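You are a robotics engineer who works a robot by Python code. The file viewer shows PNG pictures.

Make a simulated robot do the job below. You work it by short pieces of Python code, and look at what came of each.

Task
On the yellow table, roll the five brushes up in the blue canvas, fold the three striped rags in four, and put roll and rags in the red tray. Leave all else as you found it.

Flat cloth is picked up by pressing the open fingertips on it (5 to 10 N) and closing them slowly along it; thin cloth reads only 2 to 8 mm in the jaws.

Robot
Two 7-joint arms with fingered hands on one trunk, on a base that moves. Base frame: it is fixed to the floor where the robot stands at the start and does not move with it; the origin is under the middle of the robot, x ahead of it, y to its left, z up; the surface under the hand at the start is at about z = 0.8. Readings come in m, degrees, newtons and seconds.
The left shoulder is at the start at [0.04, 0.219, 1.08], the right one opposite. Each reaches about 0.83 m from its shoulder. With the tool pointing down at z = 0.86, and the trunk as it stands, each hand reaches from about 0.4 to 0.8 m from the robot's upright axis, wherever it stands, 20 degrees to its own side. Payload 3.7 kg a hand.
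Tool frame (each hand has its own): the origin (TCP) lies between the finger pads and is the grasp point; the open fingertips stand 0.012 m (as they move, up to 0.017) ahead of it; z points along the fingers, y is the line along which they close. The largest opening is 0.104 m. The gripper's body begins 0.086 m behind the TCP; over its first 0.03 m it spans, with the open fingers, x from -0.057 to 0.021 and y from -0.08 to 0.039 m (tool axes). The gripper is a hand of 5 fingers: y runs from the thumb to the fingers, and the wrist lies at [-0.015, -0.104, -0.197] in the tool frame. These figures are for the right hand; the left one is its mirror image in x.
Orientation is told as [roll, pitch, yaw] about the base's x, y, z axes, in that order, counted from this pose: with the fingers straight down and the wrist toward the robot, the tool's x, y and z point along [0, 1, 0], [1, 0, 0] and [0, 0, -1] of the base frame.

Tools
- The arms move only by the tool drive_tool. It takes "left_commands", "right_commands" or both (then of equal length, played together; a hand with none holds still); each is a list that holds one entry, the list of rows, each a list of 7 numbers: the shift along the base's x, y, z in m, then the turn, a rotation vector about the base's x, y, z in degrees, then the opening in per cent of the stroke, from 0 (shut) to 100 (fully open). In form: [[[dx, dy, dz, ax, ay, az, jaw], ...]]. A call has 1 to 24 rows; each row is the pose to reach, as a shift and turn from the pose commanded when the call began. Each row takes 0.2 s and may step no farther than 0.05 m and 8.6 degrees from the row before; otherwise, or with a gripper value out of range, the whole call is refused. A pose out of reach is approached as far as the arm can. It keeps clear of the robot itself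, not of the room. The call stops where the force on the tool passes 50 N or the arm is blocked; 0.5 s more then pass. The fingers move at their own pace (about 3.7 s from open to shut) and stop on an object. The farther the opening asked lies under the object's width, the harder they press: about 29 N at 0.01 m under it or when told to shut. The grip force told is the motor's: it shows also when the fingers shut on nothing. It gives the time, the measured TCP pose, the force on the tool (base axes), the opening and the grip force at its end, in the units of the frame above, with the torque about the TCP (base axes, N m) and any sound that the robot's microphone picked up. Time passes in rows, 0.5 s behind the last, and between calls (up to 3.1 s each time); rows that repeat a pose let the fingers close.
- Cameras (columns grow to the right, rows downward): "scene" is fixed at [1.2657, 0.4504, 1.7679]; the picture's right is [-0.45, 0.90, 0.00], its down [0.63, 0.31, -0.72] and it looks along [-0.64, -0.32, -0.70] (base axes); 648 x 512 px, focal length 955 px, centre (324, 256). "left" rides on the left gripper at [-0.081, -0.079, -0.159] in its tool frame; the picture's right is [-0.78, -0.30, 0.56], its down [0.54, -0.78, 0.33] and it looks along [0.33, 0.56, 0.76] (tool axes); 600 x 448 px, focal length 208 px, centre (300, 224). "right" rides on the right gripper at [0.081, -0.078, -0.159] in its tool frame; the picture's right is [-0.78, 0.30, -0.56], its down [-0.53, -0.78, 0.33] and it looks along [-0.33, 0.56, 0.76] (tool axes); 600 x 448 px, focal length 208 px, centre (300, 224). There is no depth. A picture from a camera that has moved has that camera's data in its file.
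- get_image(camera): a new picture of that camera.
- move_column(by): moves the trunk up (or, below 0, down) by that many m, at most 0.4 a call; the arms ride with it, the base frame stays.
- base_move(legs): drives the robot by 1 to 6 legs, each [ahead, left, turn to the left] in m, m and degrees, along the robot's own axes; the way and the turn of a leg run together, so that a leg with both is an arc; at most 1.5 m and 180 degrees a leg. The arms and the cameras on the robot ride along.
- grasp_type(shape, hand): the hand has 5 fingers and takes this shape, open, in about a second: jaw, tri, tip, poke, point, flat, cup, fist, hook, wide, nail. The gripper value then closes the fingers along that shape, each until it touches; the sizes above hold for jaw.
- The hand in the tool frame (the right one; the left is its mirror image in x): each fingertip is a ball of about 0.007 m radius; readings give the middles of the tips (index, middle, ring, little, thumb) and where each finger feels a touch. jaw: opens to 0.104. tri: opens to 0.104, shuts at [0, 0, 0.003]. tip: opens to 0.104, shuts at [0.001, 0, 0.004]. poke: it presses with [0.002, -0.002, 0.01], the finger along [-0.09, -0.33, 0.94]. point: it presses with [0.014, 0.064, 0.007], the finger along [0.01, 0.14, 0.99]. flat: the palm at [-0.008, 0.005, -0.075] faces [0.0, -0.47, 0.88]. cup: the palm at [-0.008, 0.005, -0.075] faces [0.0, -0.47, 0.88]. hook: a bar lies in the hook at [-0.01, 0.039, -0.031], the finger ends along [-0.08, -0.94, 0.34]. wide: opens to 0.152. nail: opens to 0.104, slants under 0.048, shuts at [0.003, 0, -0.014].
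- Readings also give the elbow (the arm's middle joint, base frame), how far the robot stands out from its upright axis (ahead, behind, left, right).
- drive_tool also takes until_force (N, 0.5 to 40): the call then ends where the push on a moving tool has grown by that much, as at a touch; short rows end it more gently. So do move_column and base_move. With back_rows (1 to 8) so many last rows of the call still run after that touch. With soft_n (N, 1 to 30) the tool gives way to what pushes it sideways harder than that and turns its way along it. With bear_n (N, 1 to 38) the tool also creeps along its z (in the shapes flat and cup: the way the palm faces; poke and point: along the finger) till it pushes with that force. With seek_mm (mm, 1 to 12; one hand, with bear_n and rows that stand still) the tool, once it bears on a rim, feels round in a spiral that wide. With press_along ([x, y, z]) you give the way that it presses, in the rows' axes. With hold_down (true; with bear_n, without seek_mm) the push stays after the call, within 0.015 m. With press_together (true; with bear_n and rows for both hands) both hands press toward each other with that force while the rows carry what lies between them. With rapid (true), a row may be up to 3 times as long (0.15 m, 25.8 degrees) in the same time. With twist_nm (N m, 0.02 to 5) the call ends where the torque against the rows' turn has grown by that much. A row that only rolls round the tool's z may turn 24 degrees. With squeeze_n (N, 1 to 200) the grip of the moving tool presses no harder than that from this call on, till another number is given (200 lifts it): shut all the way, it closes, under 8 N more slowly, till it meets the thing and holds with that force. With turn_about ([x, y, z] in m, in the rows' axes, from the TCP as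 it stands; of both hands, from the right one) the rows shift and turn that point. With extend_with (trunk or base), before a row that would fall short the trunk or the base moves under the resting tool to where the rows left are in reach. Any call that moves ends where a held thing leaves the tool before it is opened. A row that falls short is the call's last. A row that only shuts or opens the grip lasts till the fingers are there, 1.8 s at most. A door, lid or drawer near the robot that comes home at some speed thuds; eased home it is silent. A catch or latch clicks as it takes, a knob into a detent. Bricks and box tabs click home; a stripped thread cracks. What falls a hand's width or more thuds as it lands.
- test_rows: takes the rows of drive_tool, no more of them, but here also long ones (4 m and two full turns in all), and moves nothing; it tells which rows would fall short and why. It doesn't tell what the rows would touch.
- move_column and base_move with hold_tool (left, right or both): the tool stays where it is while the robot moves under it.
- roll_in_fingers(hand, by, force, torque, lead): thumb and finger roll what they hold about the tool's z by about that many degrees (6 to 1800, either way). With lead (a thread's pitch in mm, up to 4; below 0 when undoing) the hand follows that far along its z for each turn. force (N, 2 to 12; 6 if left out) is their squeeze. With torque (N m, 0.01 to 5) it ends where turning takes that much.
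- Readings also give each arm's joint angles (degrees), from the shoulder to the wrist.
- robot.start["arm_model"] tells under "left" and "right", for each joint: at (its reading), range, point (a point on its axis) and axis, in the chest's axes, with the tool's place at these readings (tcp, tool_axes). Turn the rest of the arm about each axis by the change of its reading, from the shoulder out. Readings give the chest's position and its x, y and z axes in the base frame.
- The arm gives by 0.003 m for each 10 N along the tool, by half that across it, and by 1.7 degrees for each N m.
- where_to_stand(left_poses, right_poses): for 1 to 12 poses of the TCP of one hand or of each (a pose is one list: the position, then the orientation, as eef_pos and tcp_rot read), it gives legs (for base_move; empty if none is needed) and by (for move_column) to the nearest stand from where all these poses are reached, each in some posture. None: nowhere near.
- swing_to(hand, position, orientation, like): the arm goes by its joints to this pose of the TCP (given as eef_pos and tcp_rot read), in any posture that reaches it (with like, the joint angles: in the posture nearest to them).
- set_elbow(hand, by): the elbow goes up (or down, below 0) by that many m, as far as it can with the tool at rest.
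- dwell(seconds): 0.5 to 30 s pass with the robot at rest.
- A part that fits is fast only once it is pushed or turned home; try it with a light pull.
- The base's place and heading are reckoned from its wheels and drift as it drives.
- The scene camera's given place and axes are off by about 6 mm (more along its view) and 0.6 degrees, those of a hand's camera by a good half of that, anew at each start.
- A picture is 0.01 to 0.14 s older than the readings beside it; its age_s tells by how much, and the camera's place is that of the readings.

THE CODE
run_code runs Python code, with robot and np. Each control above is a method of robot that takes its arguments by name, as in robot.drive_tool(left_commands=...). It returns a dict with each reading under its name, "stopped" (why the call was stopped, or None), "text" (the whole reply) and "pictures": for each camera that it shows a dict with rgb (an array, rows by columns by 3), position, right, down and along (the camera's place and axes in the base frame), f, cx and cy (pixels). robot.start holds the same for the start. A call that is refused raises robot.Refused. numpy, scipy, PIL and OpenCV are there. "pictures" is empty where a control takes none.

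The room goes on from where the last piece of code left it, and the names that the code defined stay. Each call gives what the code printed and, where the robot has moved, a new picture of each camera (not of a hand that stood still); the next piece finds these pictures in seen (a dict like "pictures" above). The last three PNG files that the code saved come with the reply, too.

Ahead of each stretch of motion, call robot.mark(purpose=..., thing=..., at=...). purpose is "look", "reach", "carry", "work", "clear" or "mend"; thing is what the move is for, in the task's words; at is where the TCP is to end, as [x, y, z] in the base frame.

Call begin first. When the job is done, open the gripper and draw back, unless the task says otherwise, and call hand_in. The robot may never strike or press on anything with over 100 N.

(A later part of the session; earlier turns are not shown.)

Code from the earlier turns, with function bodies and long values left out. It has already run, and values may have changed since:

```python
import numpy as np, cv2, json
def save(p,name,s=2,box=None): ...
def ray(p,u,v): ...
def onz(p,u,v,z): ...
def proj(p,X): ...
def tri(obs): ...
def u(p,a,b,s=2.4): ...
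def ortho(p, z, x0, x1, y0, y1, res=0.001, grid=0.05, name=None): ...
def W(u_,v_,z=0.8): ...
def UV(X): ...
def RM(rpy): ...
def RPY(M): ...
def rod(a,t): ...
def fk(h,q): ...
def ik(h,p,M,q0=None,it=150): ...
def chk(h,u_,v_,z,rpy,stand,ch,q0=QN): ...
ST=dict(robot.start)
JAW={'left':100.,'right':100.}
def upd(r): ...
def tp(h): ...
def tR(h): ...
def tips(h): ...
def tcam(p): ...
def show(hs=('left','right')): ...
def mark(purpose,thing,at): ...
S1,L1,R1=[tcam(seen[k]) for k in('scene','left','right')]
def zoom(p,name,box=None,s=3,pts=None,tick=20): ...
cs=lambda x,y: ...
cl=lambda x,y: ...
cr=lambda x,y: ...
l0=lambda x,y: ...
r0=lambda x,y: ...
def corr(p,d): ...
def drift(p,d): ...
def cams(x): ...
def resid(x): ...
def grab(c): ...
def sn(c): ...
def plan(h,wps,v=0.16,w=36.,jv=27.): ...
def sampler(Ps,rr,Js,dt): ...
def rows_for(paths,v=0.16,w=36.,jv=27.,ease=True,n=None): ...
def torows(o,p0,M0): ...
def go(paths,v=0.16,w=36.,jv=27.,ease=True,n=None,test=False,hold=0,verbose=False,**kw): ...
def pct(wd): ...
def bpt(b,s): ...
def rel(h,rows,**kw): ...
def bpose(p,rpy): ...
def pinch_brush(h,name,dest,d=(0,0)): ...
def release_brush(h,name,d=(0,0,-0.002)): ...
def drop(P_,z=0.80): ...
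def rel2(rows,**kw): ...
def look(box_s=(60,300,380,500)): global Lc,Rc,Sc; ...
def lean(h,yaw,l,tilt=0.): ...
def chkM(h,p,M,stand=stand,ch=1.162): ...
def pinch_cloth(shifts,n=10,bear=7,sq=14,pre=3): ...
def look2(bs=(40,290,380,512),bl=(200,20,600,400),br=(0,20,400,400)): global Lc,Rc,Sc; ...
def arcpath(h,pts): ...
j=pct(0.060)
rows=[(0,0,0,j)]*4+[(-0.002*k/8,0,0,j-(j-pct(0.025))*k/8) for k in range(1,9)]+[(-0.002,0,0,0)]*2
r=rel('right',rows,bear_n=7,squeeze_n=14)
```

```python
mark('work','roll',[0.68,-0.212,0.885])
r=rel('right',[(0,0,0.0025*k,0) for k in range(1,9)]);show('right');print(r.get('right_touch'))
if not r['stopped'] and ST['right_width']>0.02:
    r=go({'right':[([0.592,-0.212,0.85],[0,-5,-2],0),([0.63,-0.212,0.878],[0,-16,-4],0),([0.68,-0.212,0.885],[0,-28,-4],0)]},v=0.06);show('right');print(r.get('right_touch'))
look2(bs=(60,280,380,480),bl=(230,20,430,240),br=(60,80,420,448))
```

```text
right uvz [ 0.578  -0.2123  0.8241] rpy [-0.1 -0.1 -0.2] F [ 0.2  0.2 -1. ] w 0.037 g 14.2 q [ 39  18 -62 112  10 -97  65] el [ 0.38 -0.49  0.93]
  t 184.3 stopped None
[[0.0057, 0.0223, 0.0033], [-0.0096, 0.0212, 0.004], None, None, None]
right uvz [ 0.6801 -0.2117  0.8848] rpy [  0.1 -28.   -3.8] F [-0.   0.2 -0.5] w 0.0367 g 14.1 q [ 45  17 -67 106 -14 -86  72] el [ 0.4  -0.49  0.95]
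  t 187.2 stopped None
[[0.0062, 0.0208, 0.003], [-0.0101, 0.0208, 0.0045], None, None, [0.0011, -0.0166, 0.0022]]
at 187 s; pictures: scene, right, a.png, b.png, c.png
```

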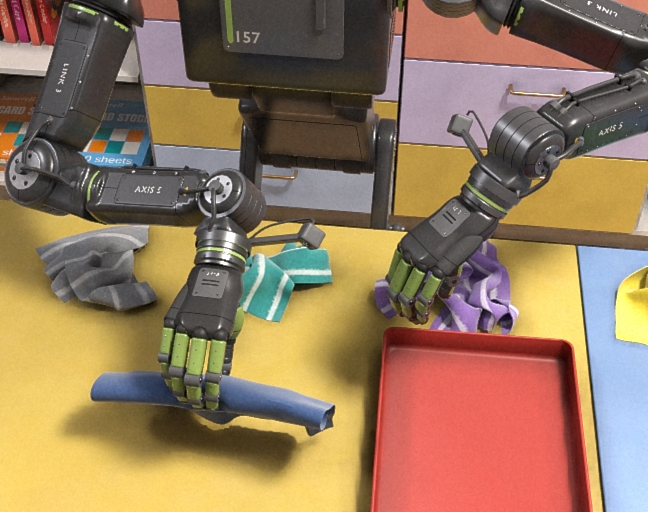

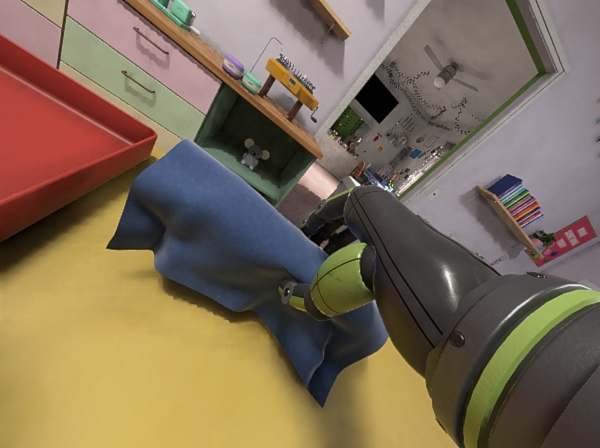

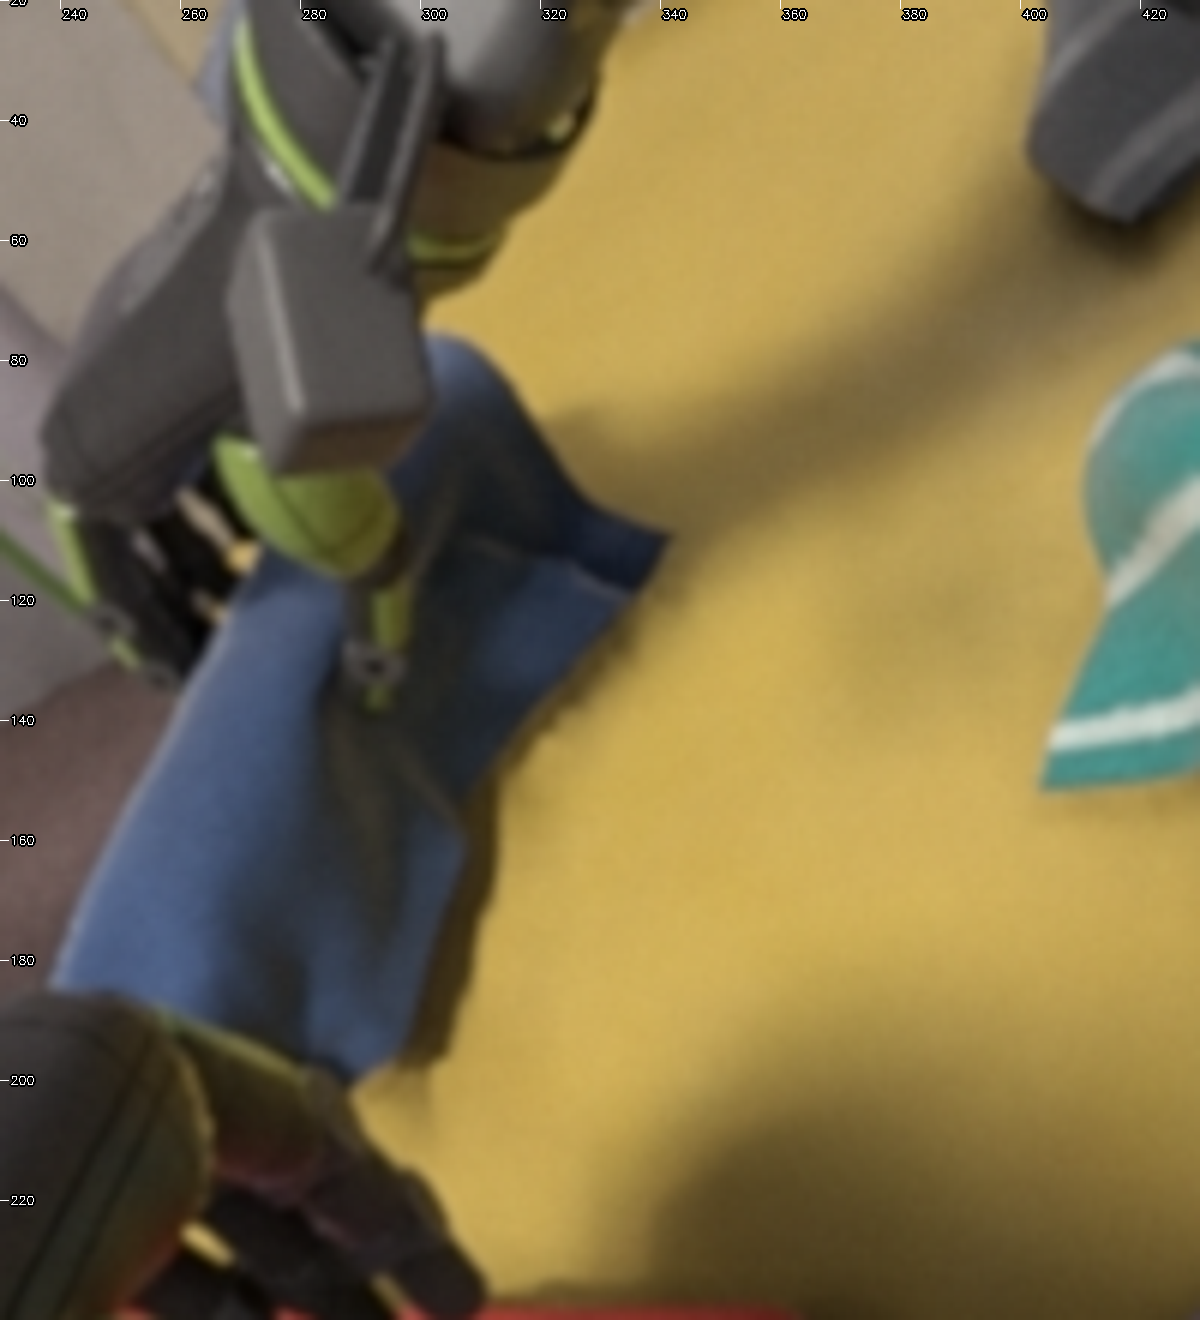

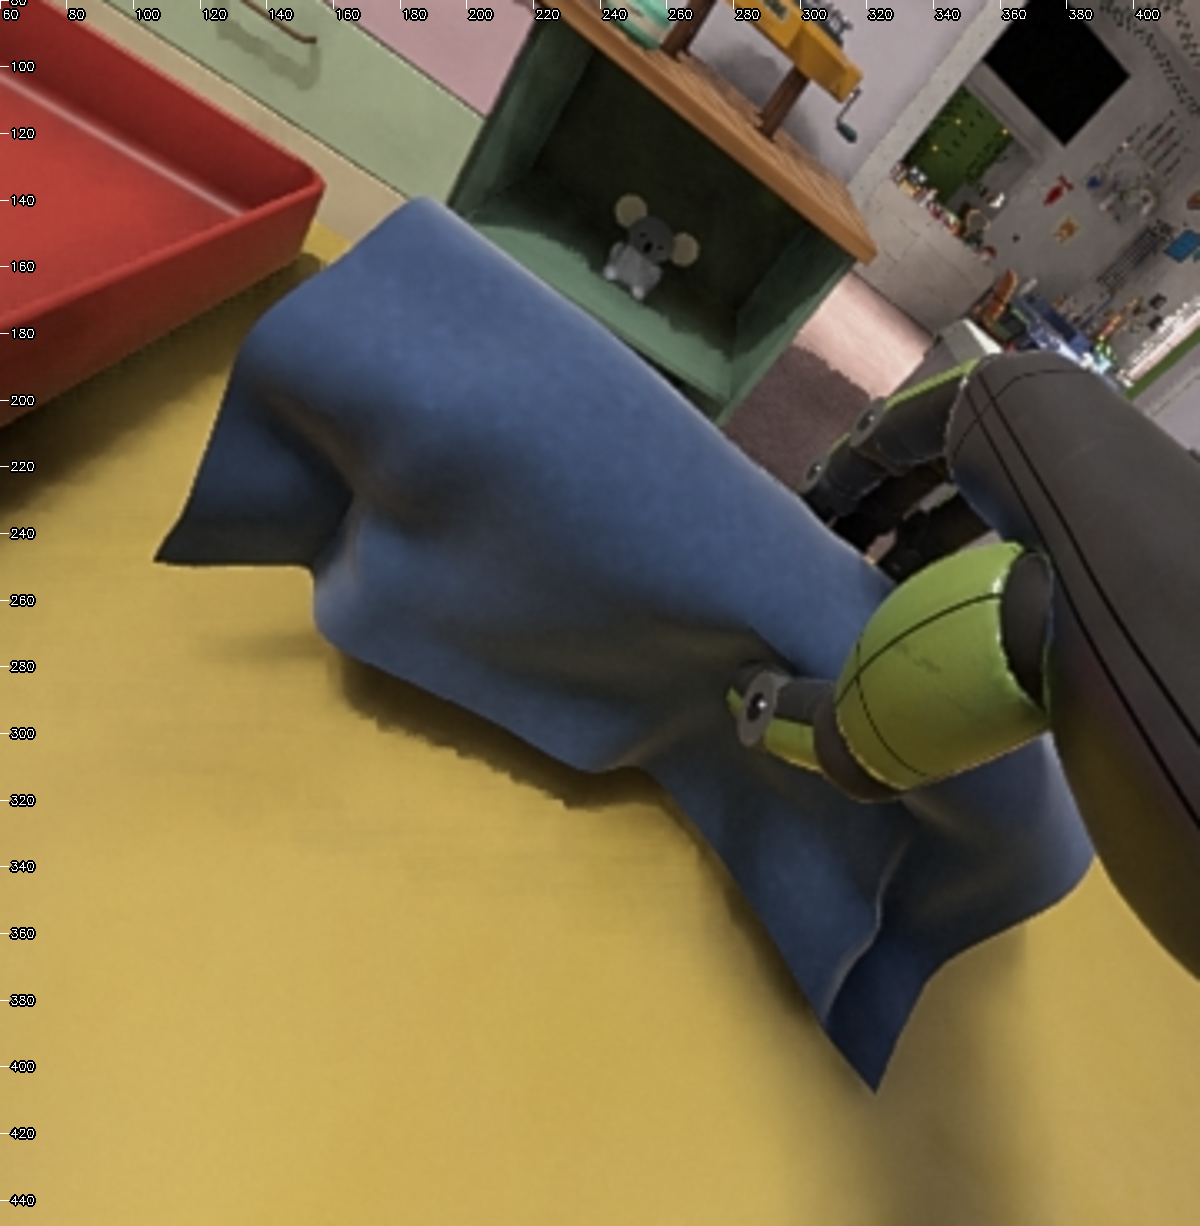

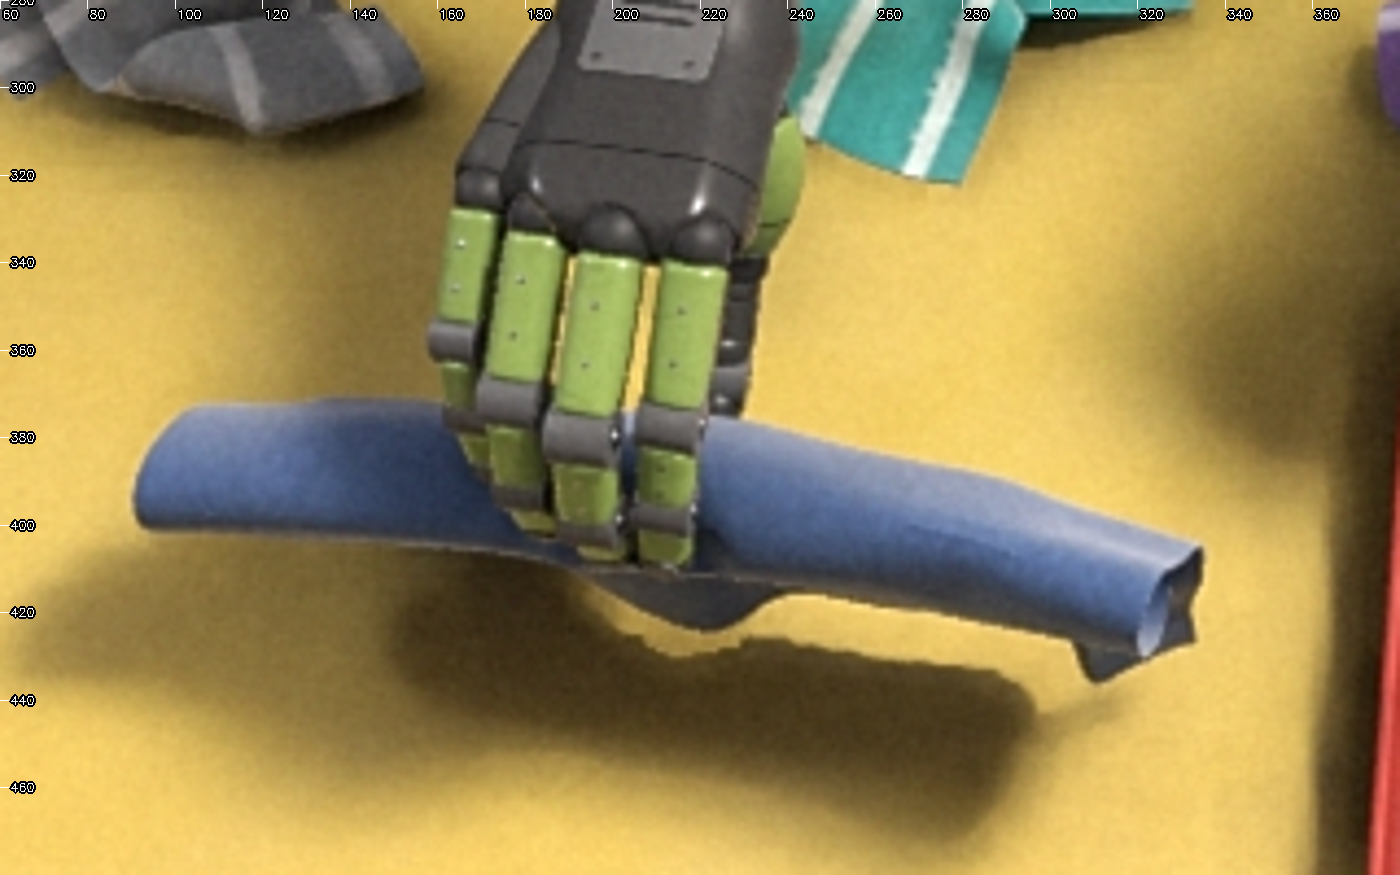

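```python
mark('work','roll',[0.79,-0.212,0.812])
path={'right':[([0.78,-0.212,0.897],[0,-30,-4],0),([0.848,-0.212,0.888],[0,-32,-4],0)]}
r=go(path,v=0.12,test=True)
path2={'right':[([0.832,-0.212,0.868],[0,-32,-4],0),([0.813,-0.212,0.845],[0,-30,-4],0),([0.797,-0.212,0.826],[0,-22,-4],0),([0.790,-0.212,0.814],[0,-6,-4],0)]}
r=go(path2,test=True)
if 'every row' in r['text']:
    r=go(path,v=0.12)
    if not r['stopped']: r=go(path2,v=0.05)
    show('right')
look2(bs=(40,380,380,512),bl=(200,60,360,240),br=(60,80,420,448))
```

```text
9 rows: every row is in reach
right fingertips at the last pose, as now bent (base frame): [[0.894, 0.092, 0.9], [0.898, 0.076, 0.9], [0.899, 0.059, 0.902], [0.893, 0.043, 0.911], [0.852, 0.076, 0.873]]
12 rows: every row is in reach
right fingertips at the last pose, as now bent (base frame): [[0.842, 0.073, 0.814], [0.845, 0.057, 0.813], [0.847, 0.04, 0.817], [0.847, 0.026, 0.83], [0.793, 0.056, 0.809]]
right uvz [ 0.7895 -0.2116  0.8136] rpy [-0. -6. -4.] F [-0.  -0.1  0. ] w 0.0367 g 13.9 q [ 56   5 -60  61  14 -67  56] el [ 0.45 -0.42  1.  ]
  t 192.7 stopped None
at 193 s; pictures: scene, right, a.png, b.png, c.png
```

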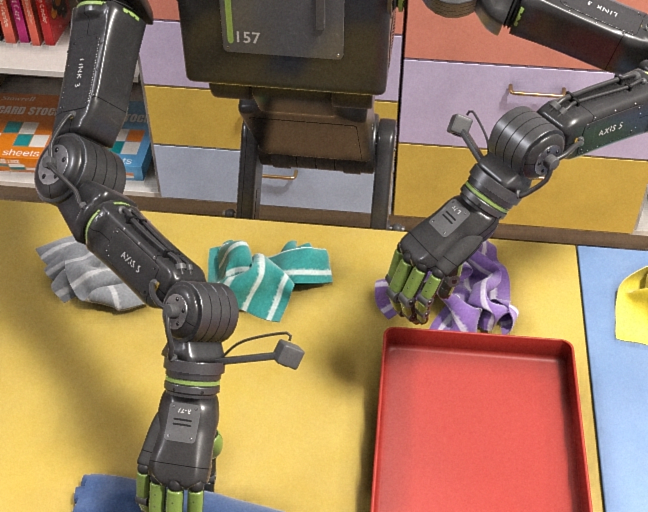

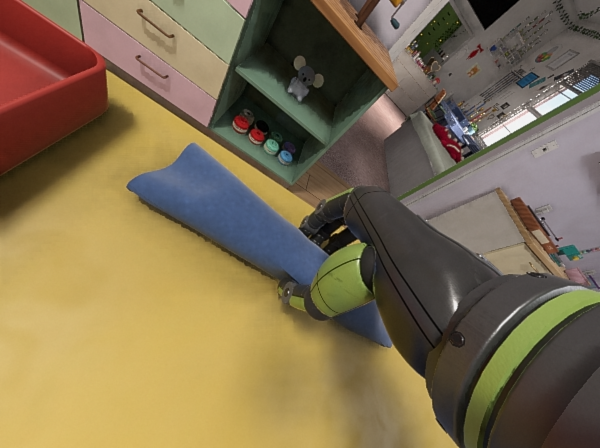

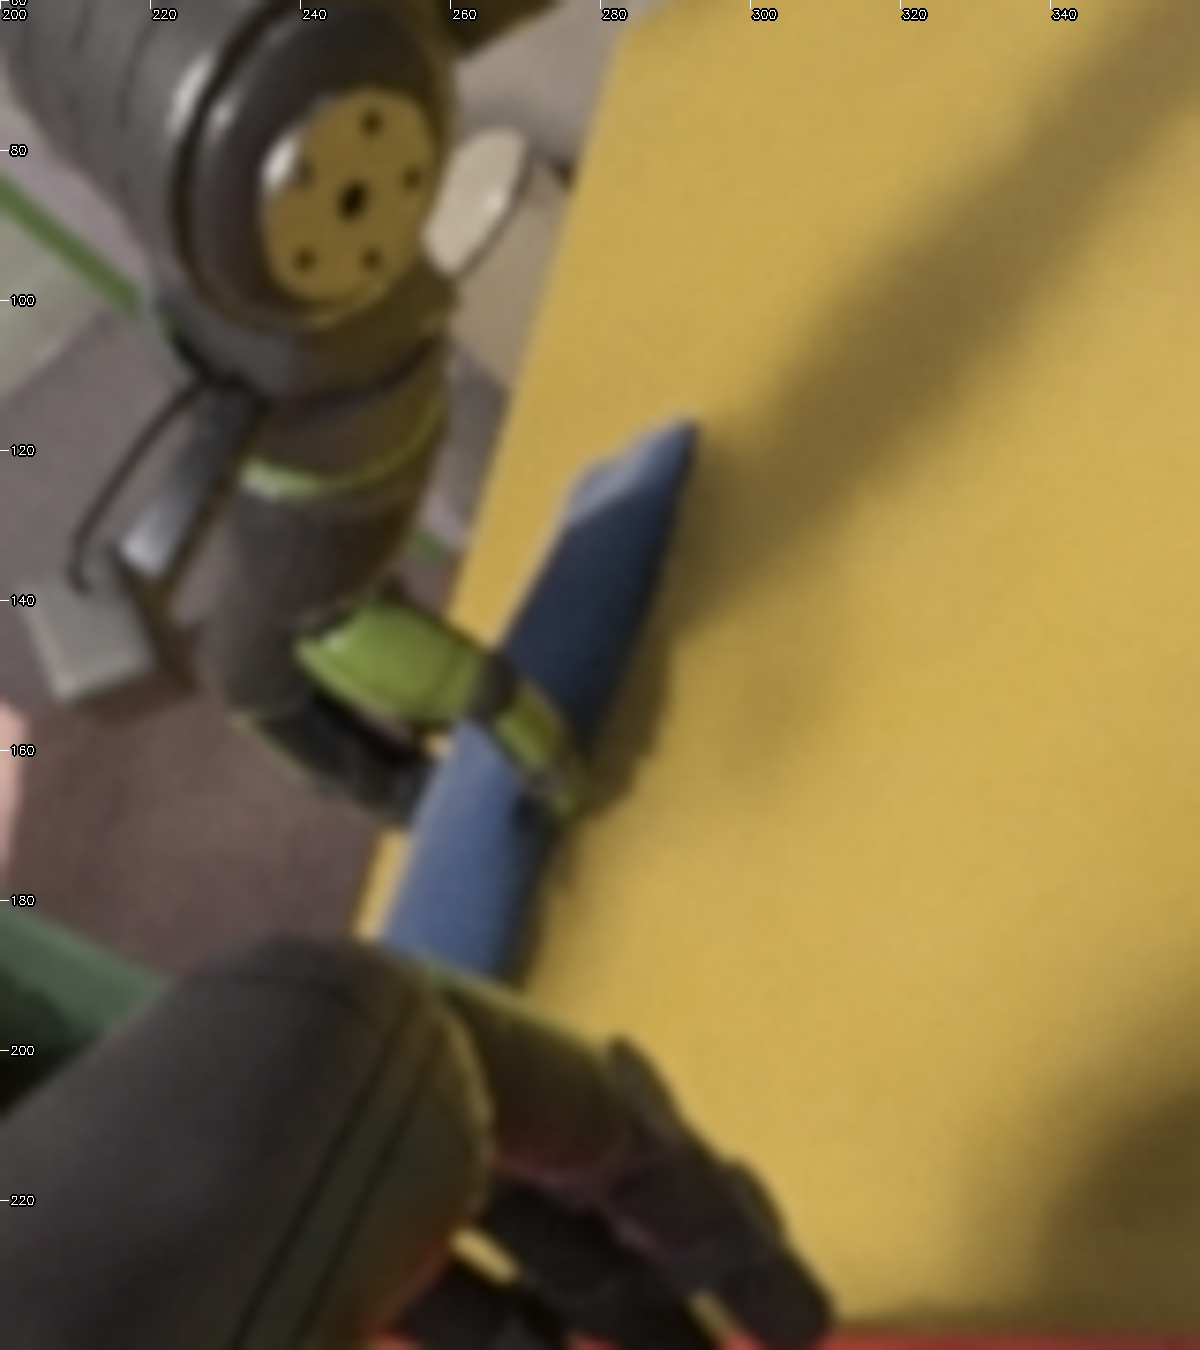

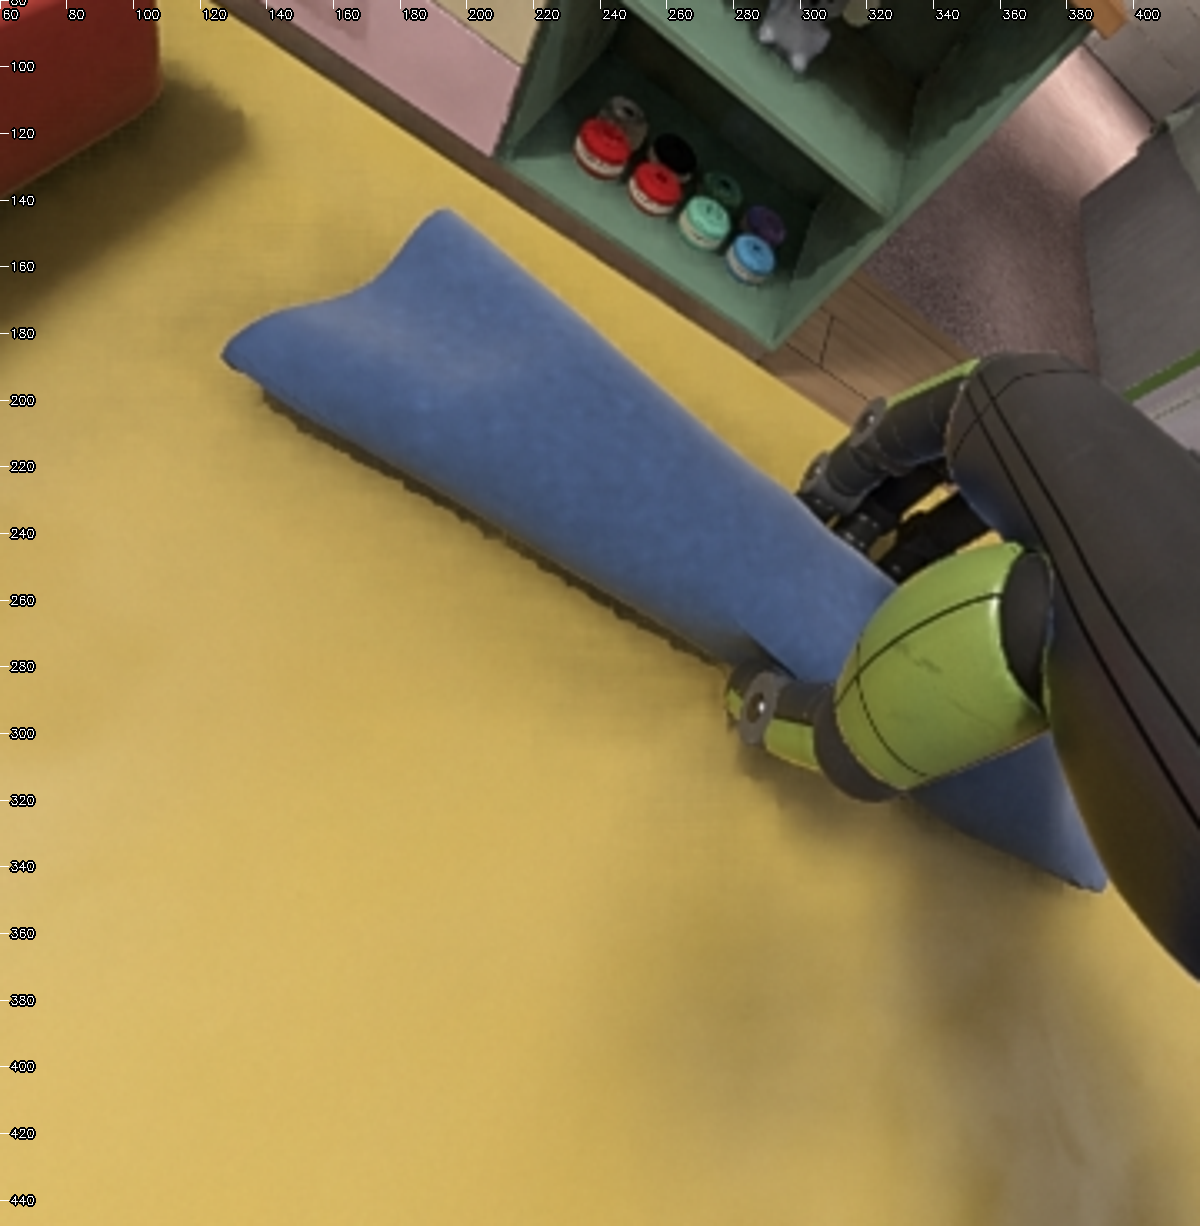

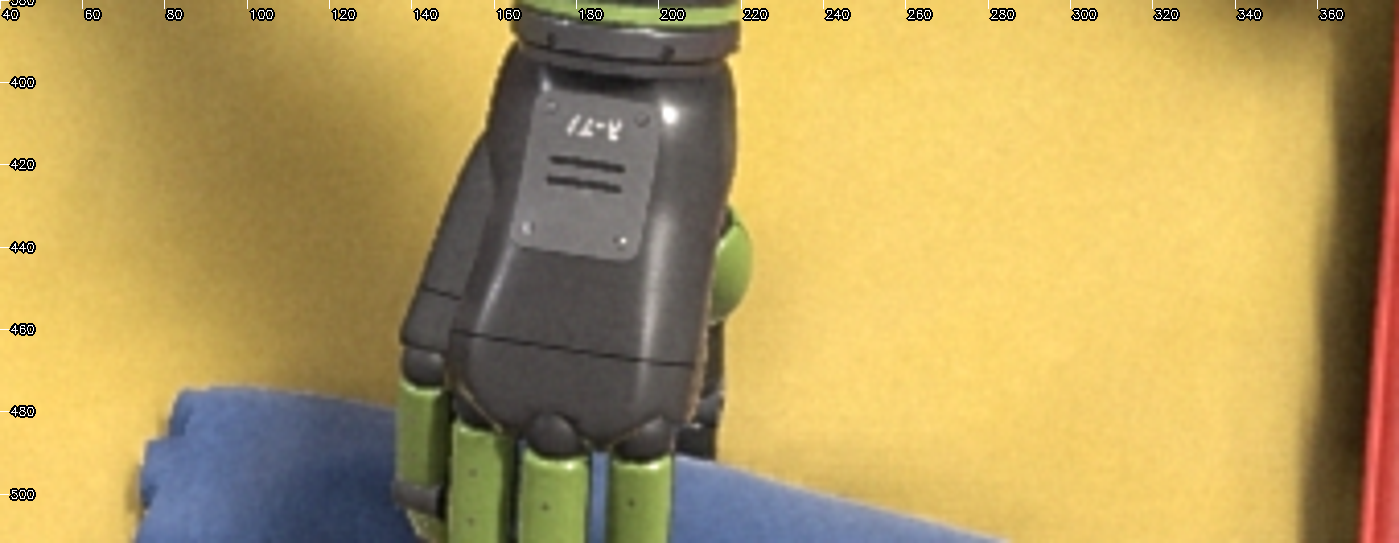

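```python
show(['left','right'])
Sc=grab('scene'); Rc=grab('right'); Lc=grab('left')
from PIL import Image
Image.fromarray(Sc['rgb']).resize((1296,1024),Image.LANCZOS).save('a.png')
Image.fromarray(Rc['rgb']).resize((1200,896),Image.LANCZOS).save('b.png')
Image.fromarray(Lc['rgb']).resize((1200,896),Image.LANCZOS).save('c.png')
```

```text
left uvz [0.5302 0.0294 0.9192] rpy [  4.2  -2.7 -55.3] F [-0.1  0.3  0.4] w 0.0389 g 0.1 q [ 43  74 -48 128  79 -54  -8] el [0.26 0.33 1.1 ]
right uvz [ 0.7895 -0.2116  0.8136] rpy [-0. -6. -4.] F [-0.  -0.1  0. ] w 0.0367 g 13.9 q [ 56   5 -60  61  14 -67  56] el [ 0.45 -0.42  1.  ]
  t 192.7 stopped None
at 193 s; pictures: a.png, b.png, c.png
```

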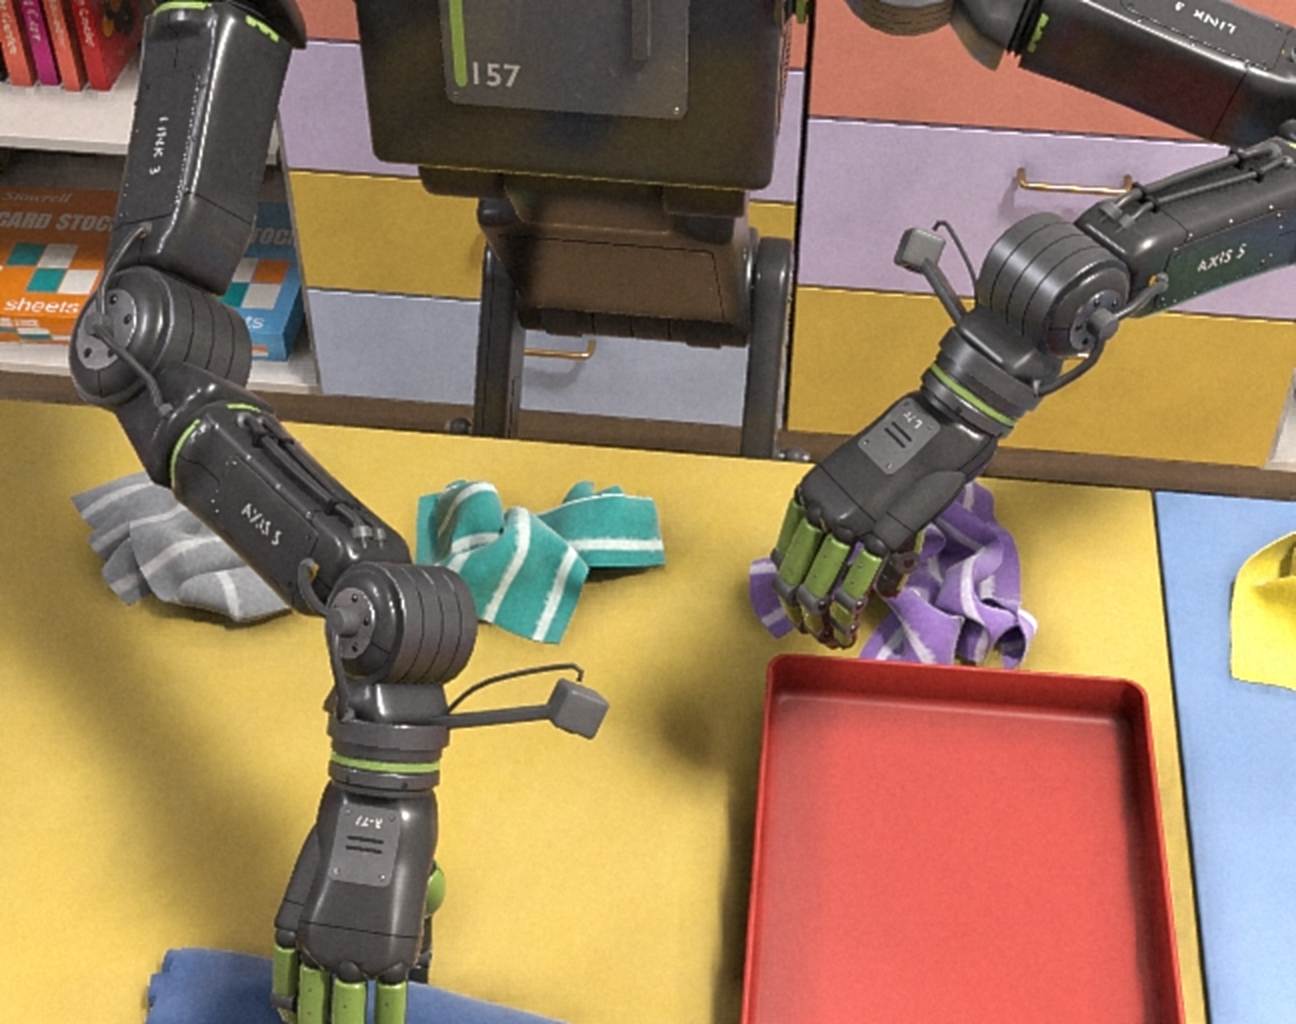

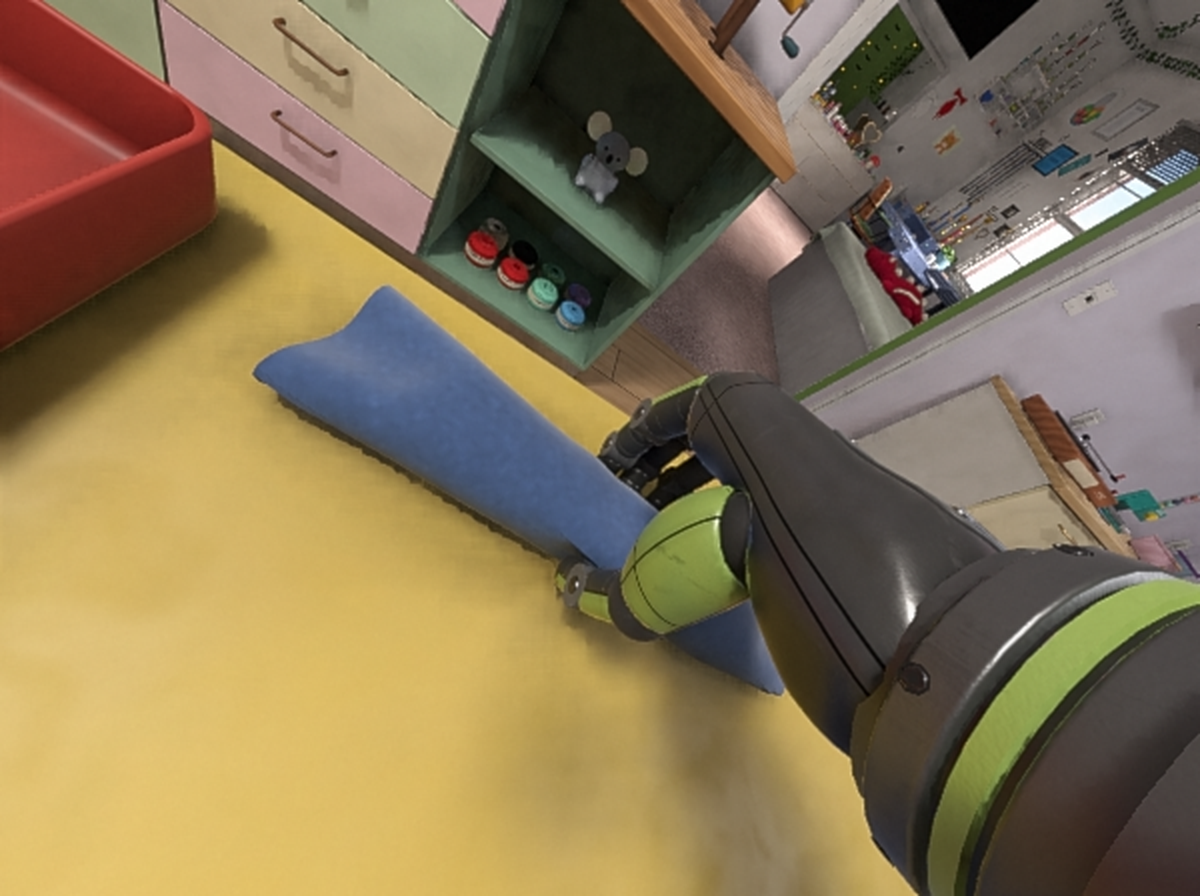

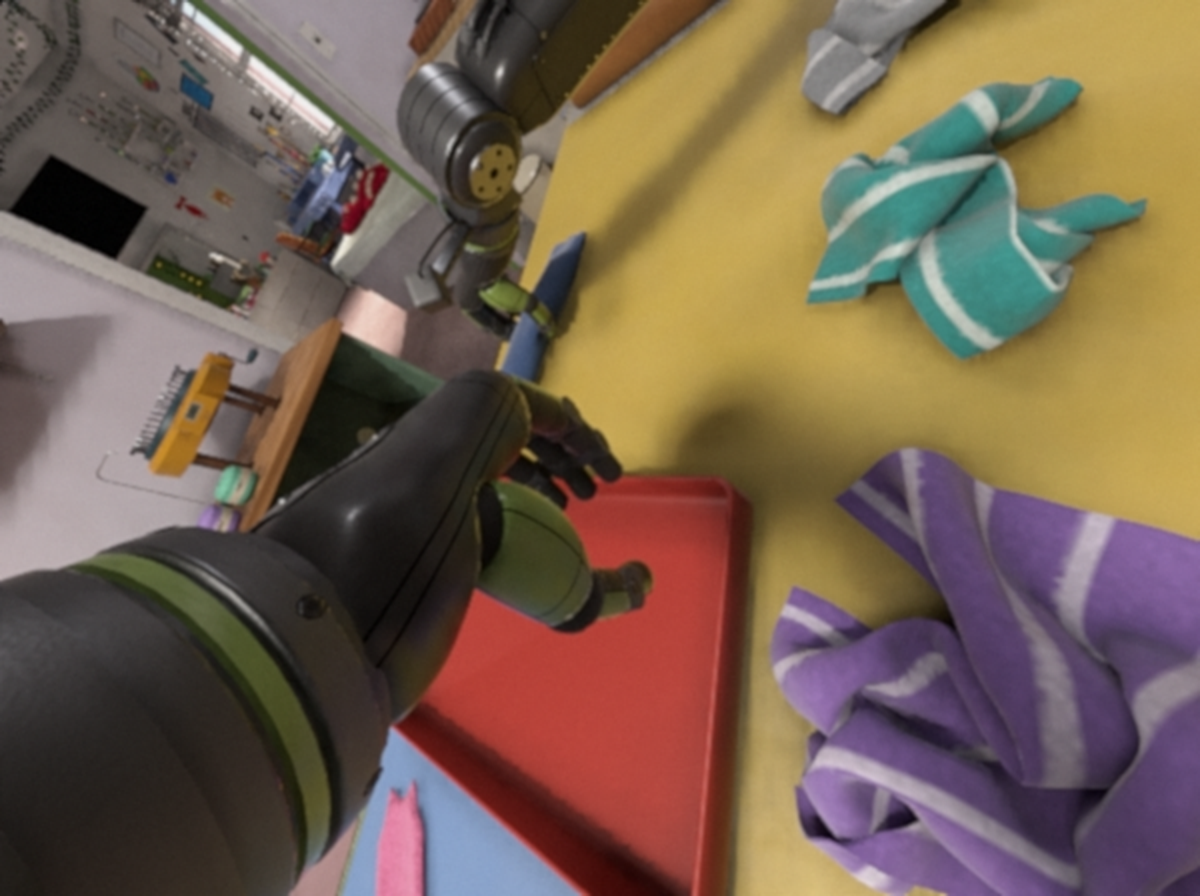

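```python
def avg(c,n=4):
    ps=[grab(c) for _ in range(n)]
    p=dict(ps[-1]);p['rgb']=np.mean([q['rgb'].astype(float) for q in ps],0).round().astype(np.uint8);return p
Sc=avg('scene',4);Lc=avg('left',4)
zoom(Sc,'a.png',(195,225,345,335),9,tick=10)
zoom(Lc,'b.png',(395,25,585,190),7,tick=10)
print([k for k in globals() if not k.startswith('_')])
```

```text
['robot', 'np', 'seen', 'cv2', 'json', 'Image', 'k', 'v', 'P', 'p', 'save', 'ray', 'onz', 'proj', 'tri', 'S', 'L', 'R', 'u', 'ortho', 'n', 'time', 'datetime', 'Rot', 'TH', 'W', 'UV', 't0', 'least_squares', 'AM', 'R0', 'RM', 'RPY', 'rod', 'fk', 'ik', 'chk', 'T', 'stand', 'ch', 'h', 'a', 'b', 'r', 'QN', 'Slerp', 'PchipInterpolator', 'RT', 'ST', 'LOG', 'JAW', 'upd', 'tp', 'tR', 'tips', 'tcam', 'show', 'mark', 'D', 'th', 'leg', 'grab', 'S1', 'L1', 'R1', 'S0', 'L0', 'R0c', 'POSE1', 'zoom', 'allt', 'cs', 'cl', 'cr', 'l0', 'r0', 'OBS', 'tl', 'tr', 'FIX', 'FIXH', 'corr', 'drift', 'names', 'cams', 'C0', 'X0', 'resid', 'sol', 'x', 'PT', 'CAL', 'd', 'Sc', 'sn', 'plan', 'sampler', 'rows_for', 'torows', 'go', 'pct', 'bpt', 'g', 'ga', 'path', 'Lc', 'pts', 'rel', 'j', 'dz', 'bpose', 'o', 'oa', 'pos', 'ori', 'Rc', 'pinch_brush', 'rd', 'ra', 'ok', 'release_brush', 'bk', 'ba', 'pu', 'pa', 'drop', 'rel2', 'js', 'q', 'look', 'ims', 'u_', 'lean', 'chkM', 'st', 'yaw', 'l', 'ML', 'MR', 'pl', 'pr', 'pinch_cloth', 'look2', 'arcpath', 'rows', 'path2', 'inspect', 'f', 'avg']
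at 193 s; pictures: a.png, b.png
```

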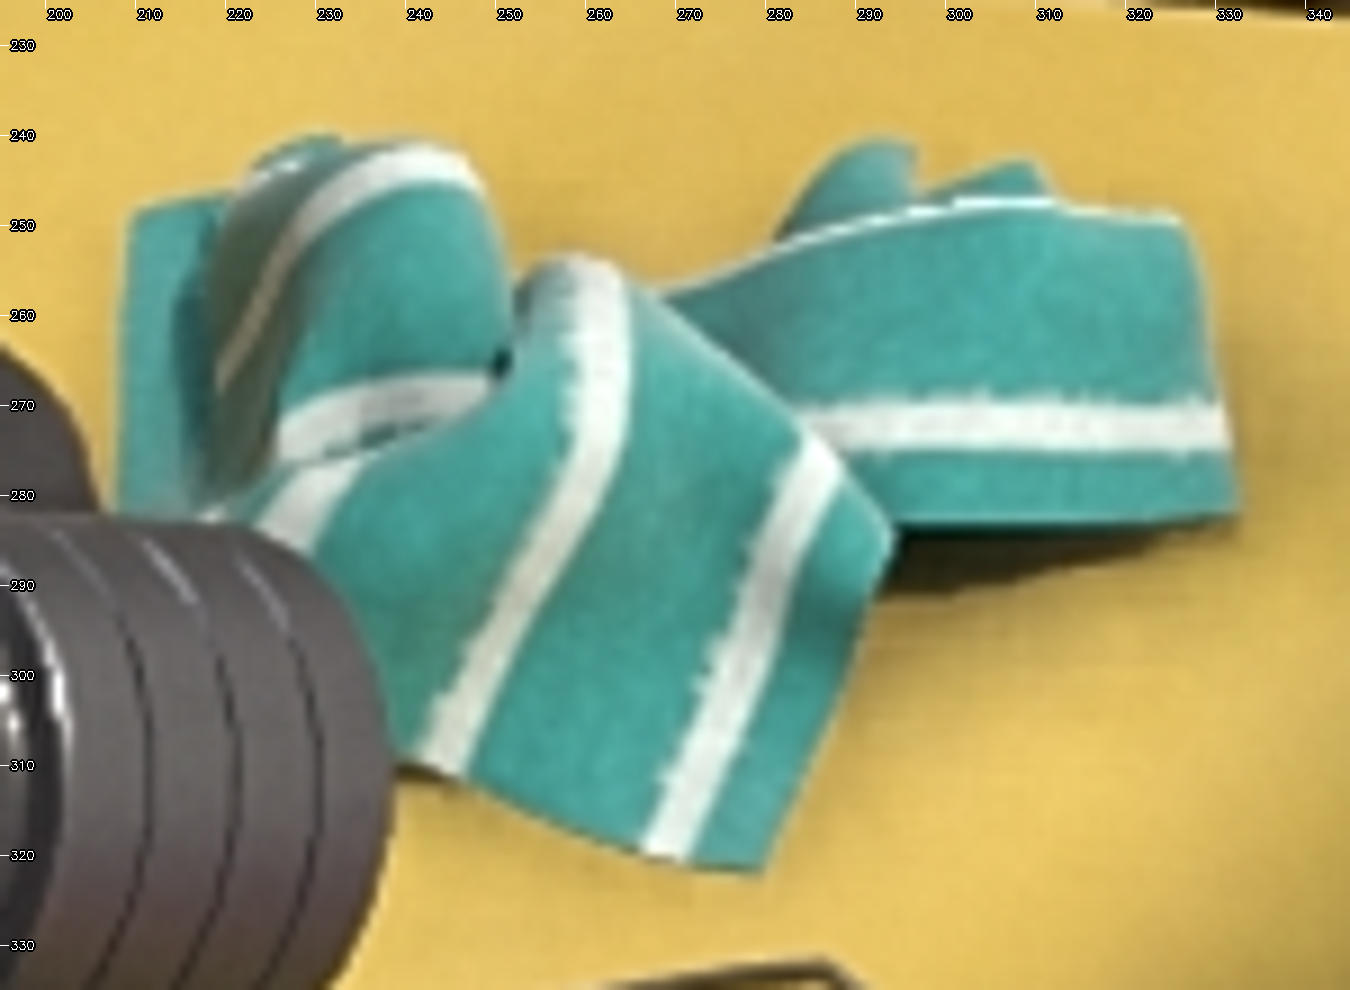

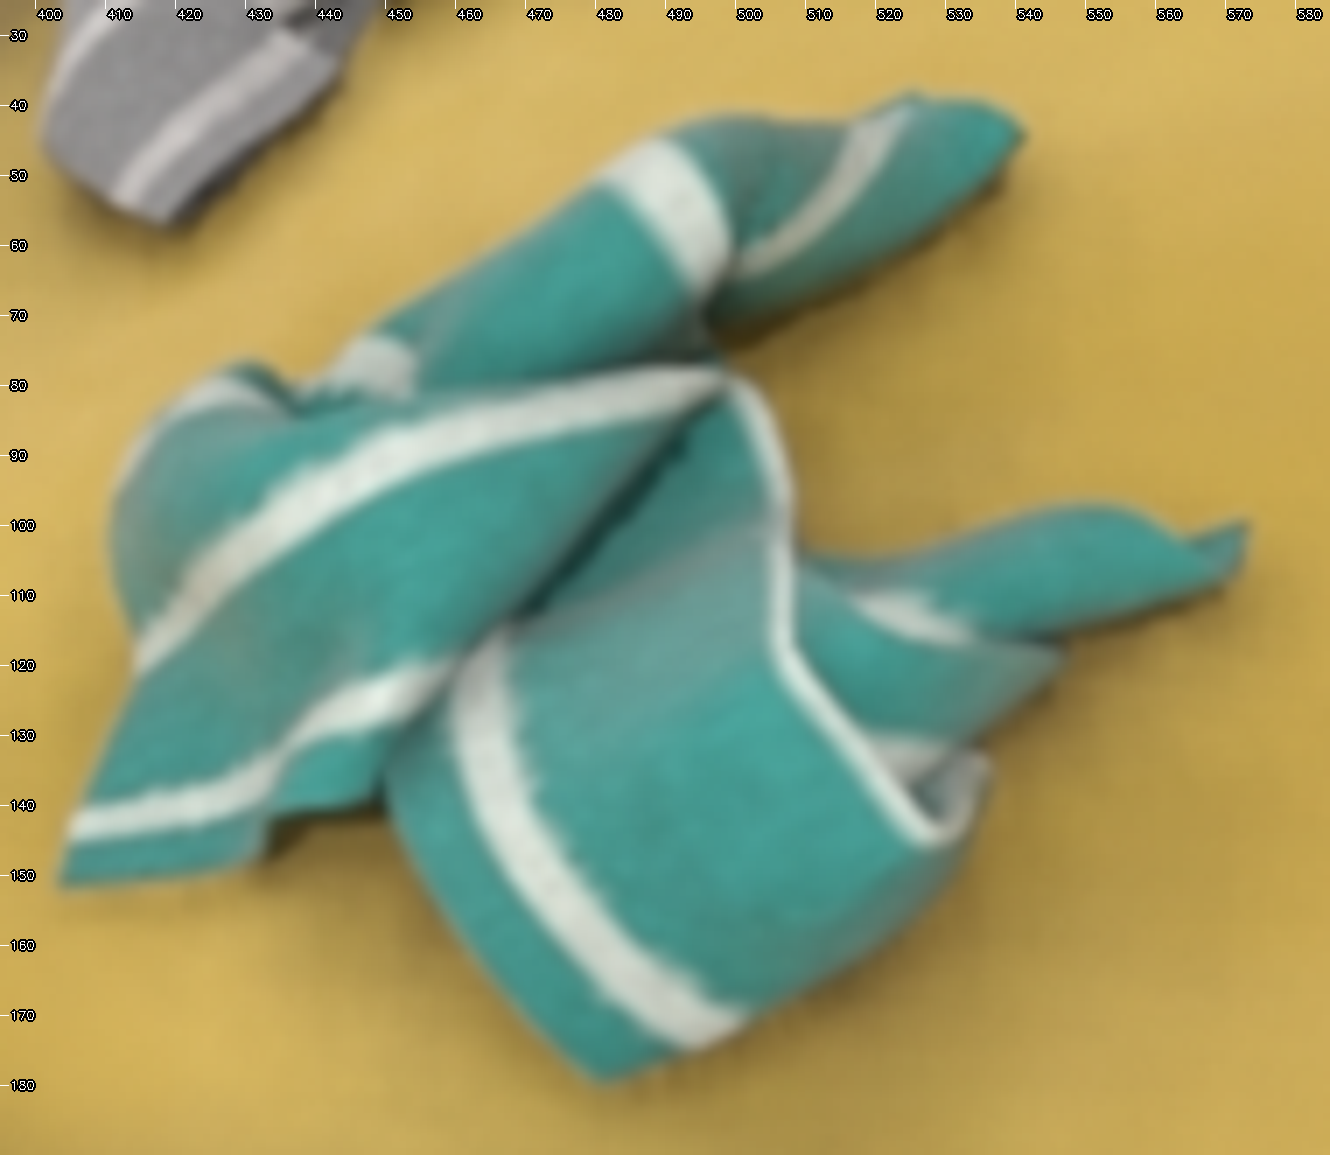

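```python
for nm in ['S0','S1','L0','L1','R0c','R1']:
    p=globals()[nm]; print(nm,np.round(p['position'],3), proj(p,[0.42,-0.2,0.81]).round(0), proj(p,[0.42,-0.43,0.81]).round(0), proj(p,[0.4,0.06,0.81]).round(0))
zoom(S1,'a.png',(195,225,345,335),9,tick=10)
c=proj(R1,[0.42,-0.2,0.81]);zoom(R1,'b.png',(c[0]-90,c[1]-80,c[0]+90,c[1]+80),7,tick=10)
c=proj(L1,[0.42,-0.2,0.81]);zoom(L1,'c.png',(c[0]-90,c[1]-80,c[0]+90,c[1]+80),7,tick=10)
```

```text
S0 [1.343 0.007 1.768] [260. 276.] [101. 261.] [446. 282.]
S1 [1.343 0.007 1.768] [260. 276.] [101. 261.] [446. 282.]
L0 [0.386 0.033 1.183] [554. 169.] [710.  13.] [427. 318.]
L1 [ 0.435 -0.034  1.264] [582. 276.] [867. 173.] [409. 354.]
R0c [ 0.421 -0.255  1.131] [ 85. 317.] [280. 319.] [-874.  362.]
R1 [ 0.563 -0.294  1.211] [-59. 435.] [180. 469.] [-868.  385.]
at 193 s; pictures: a.png, b.png, c.png
```

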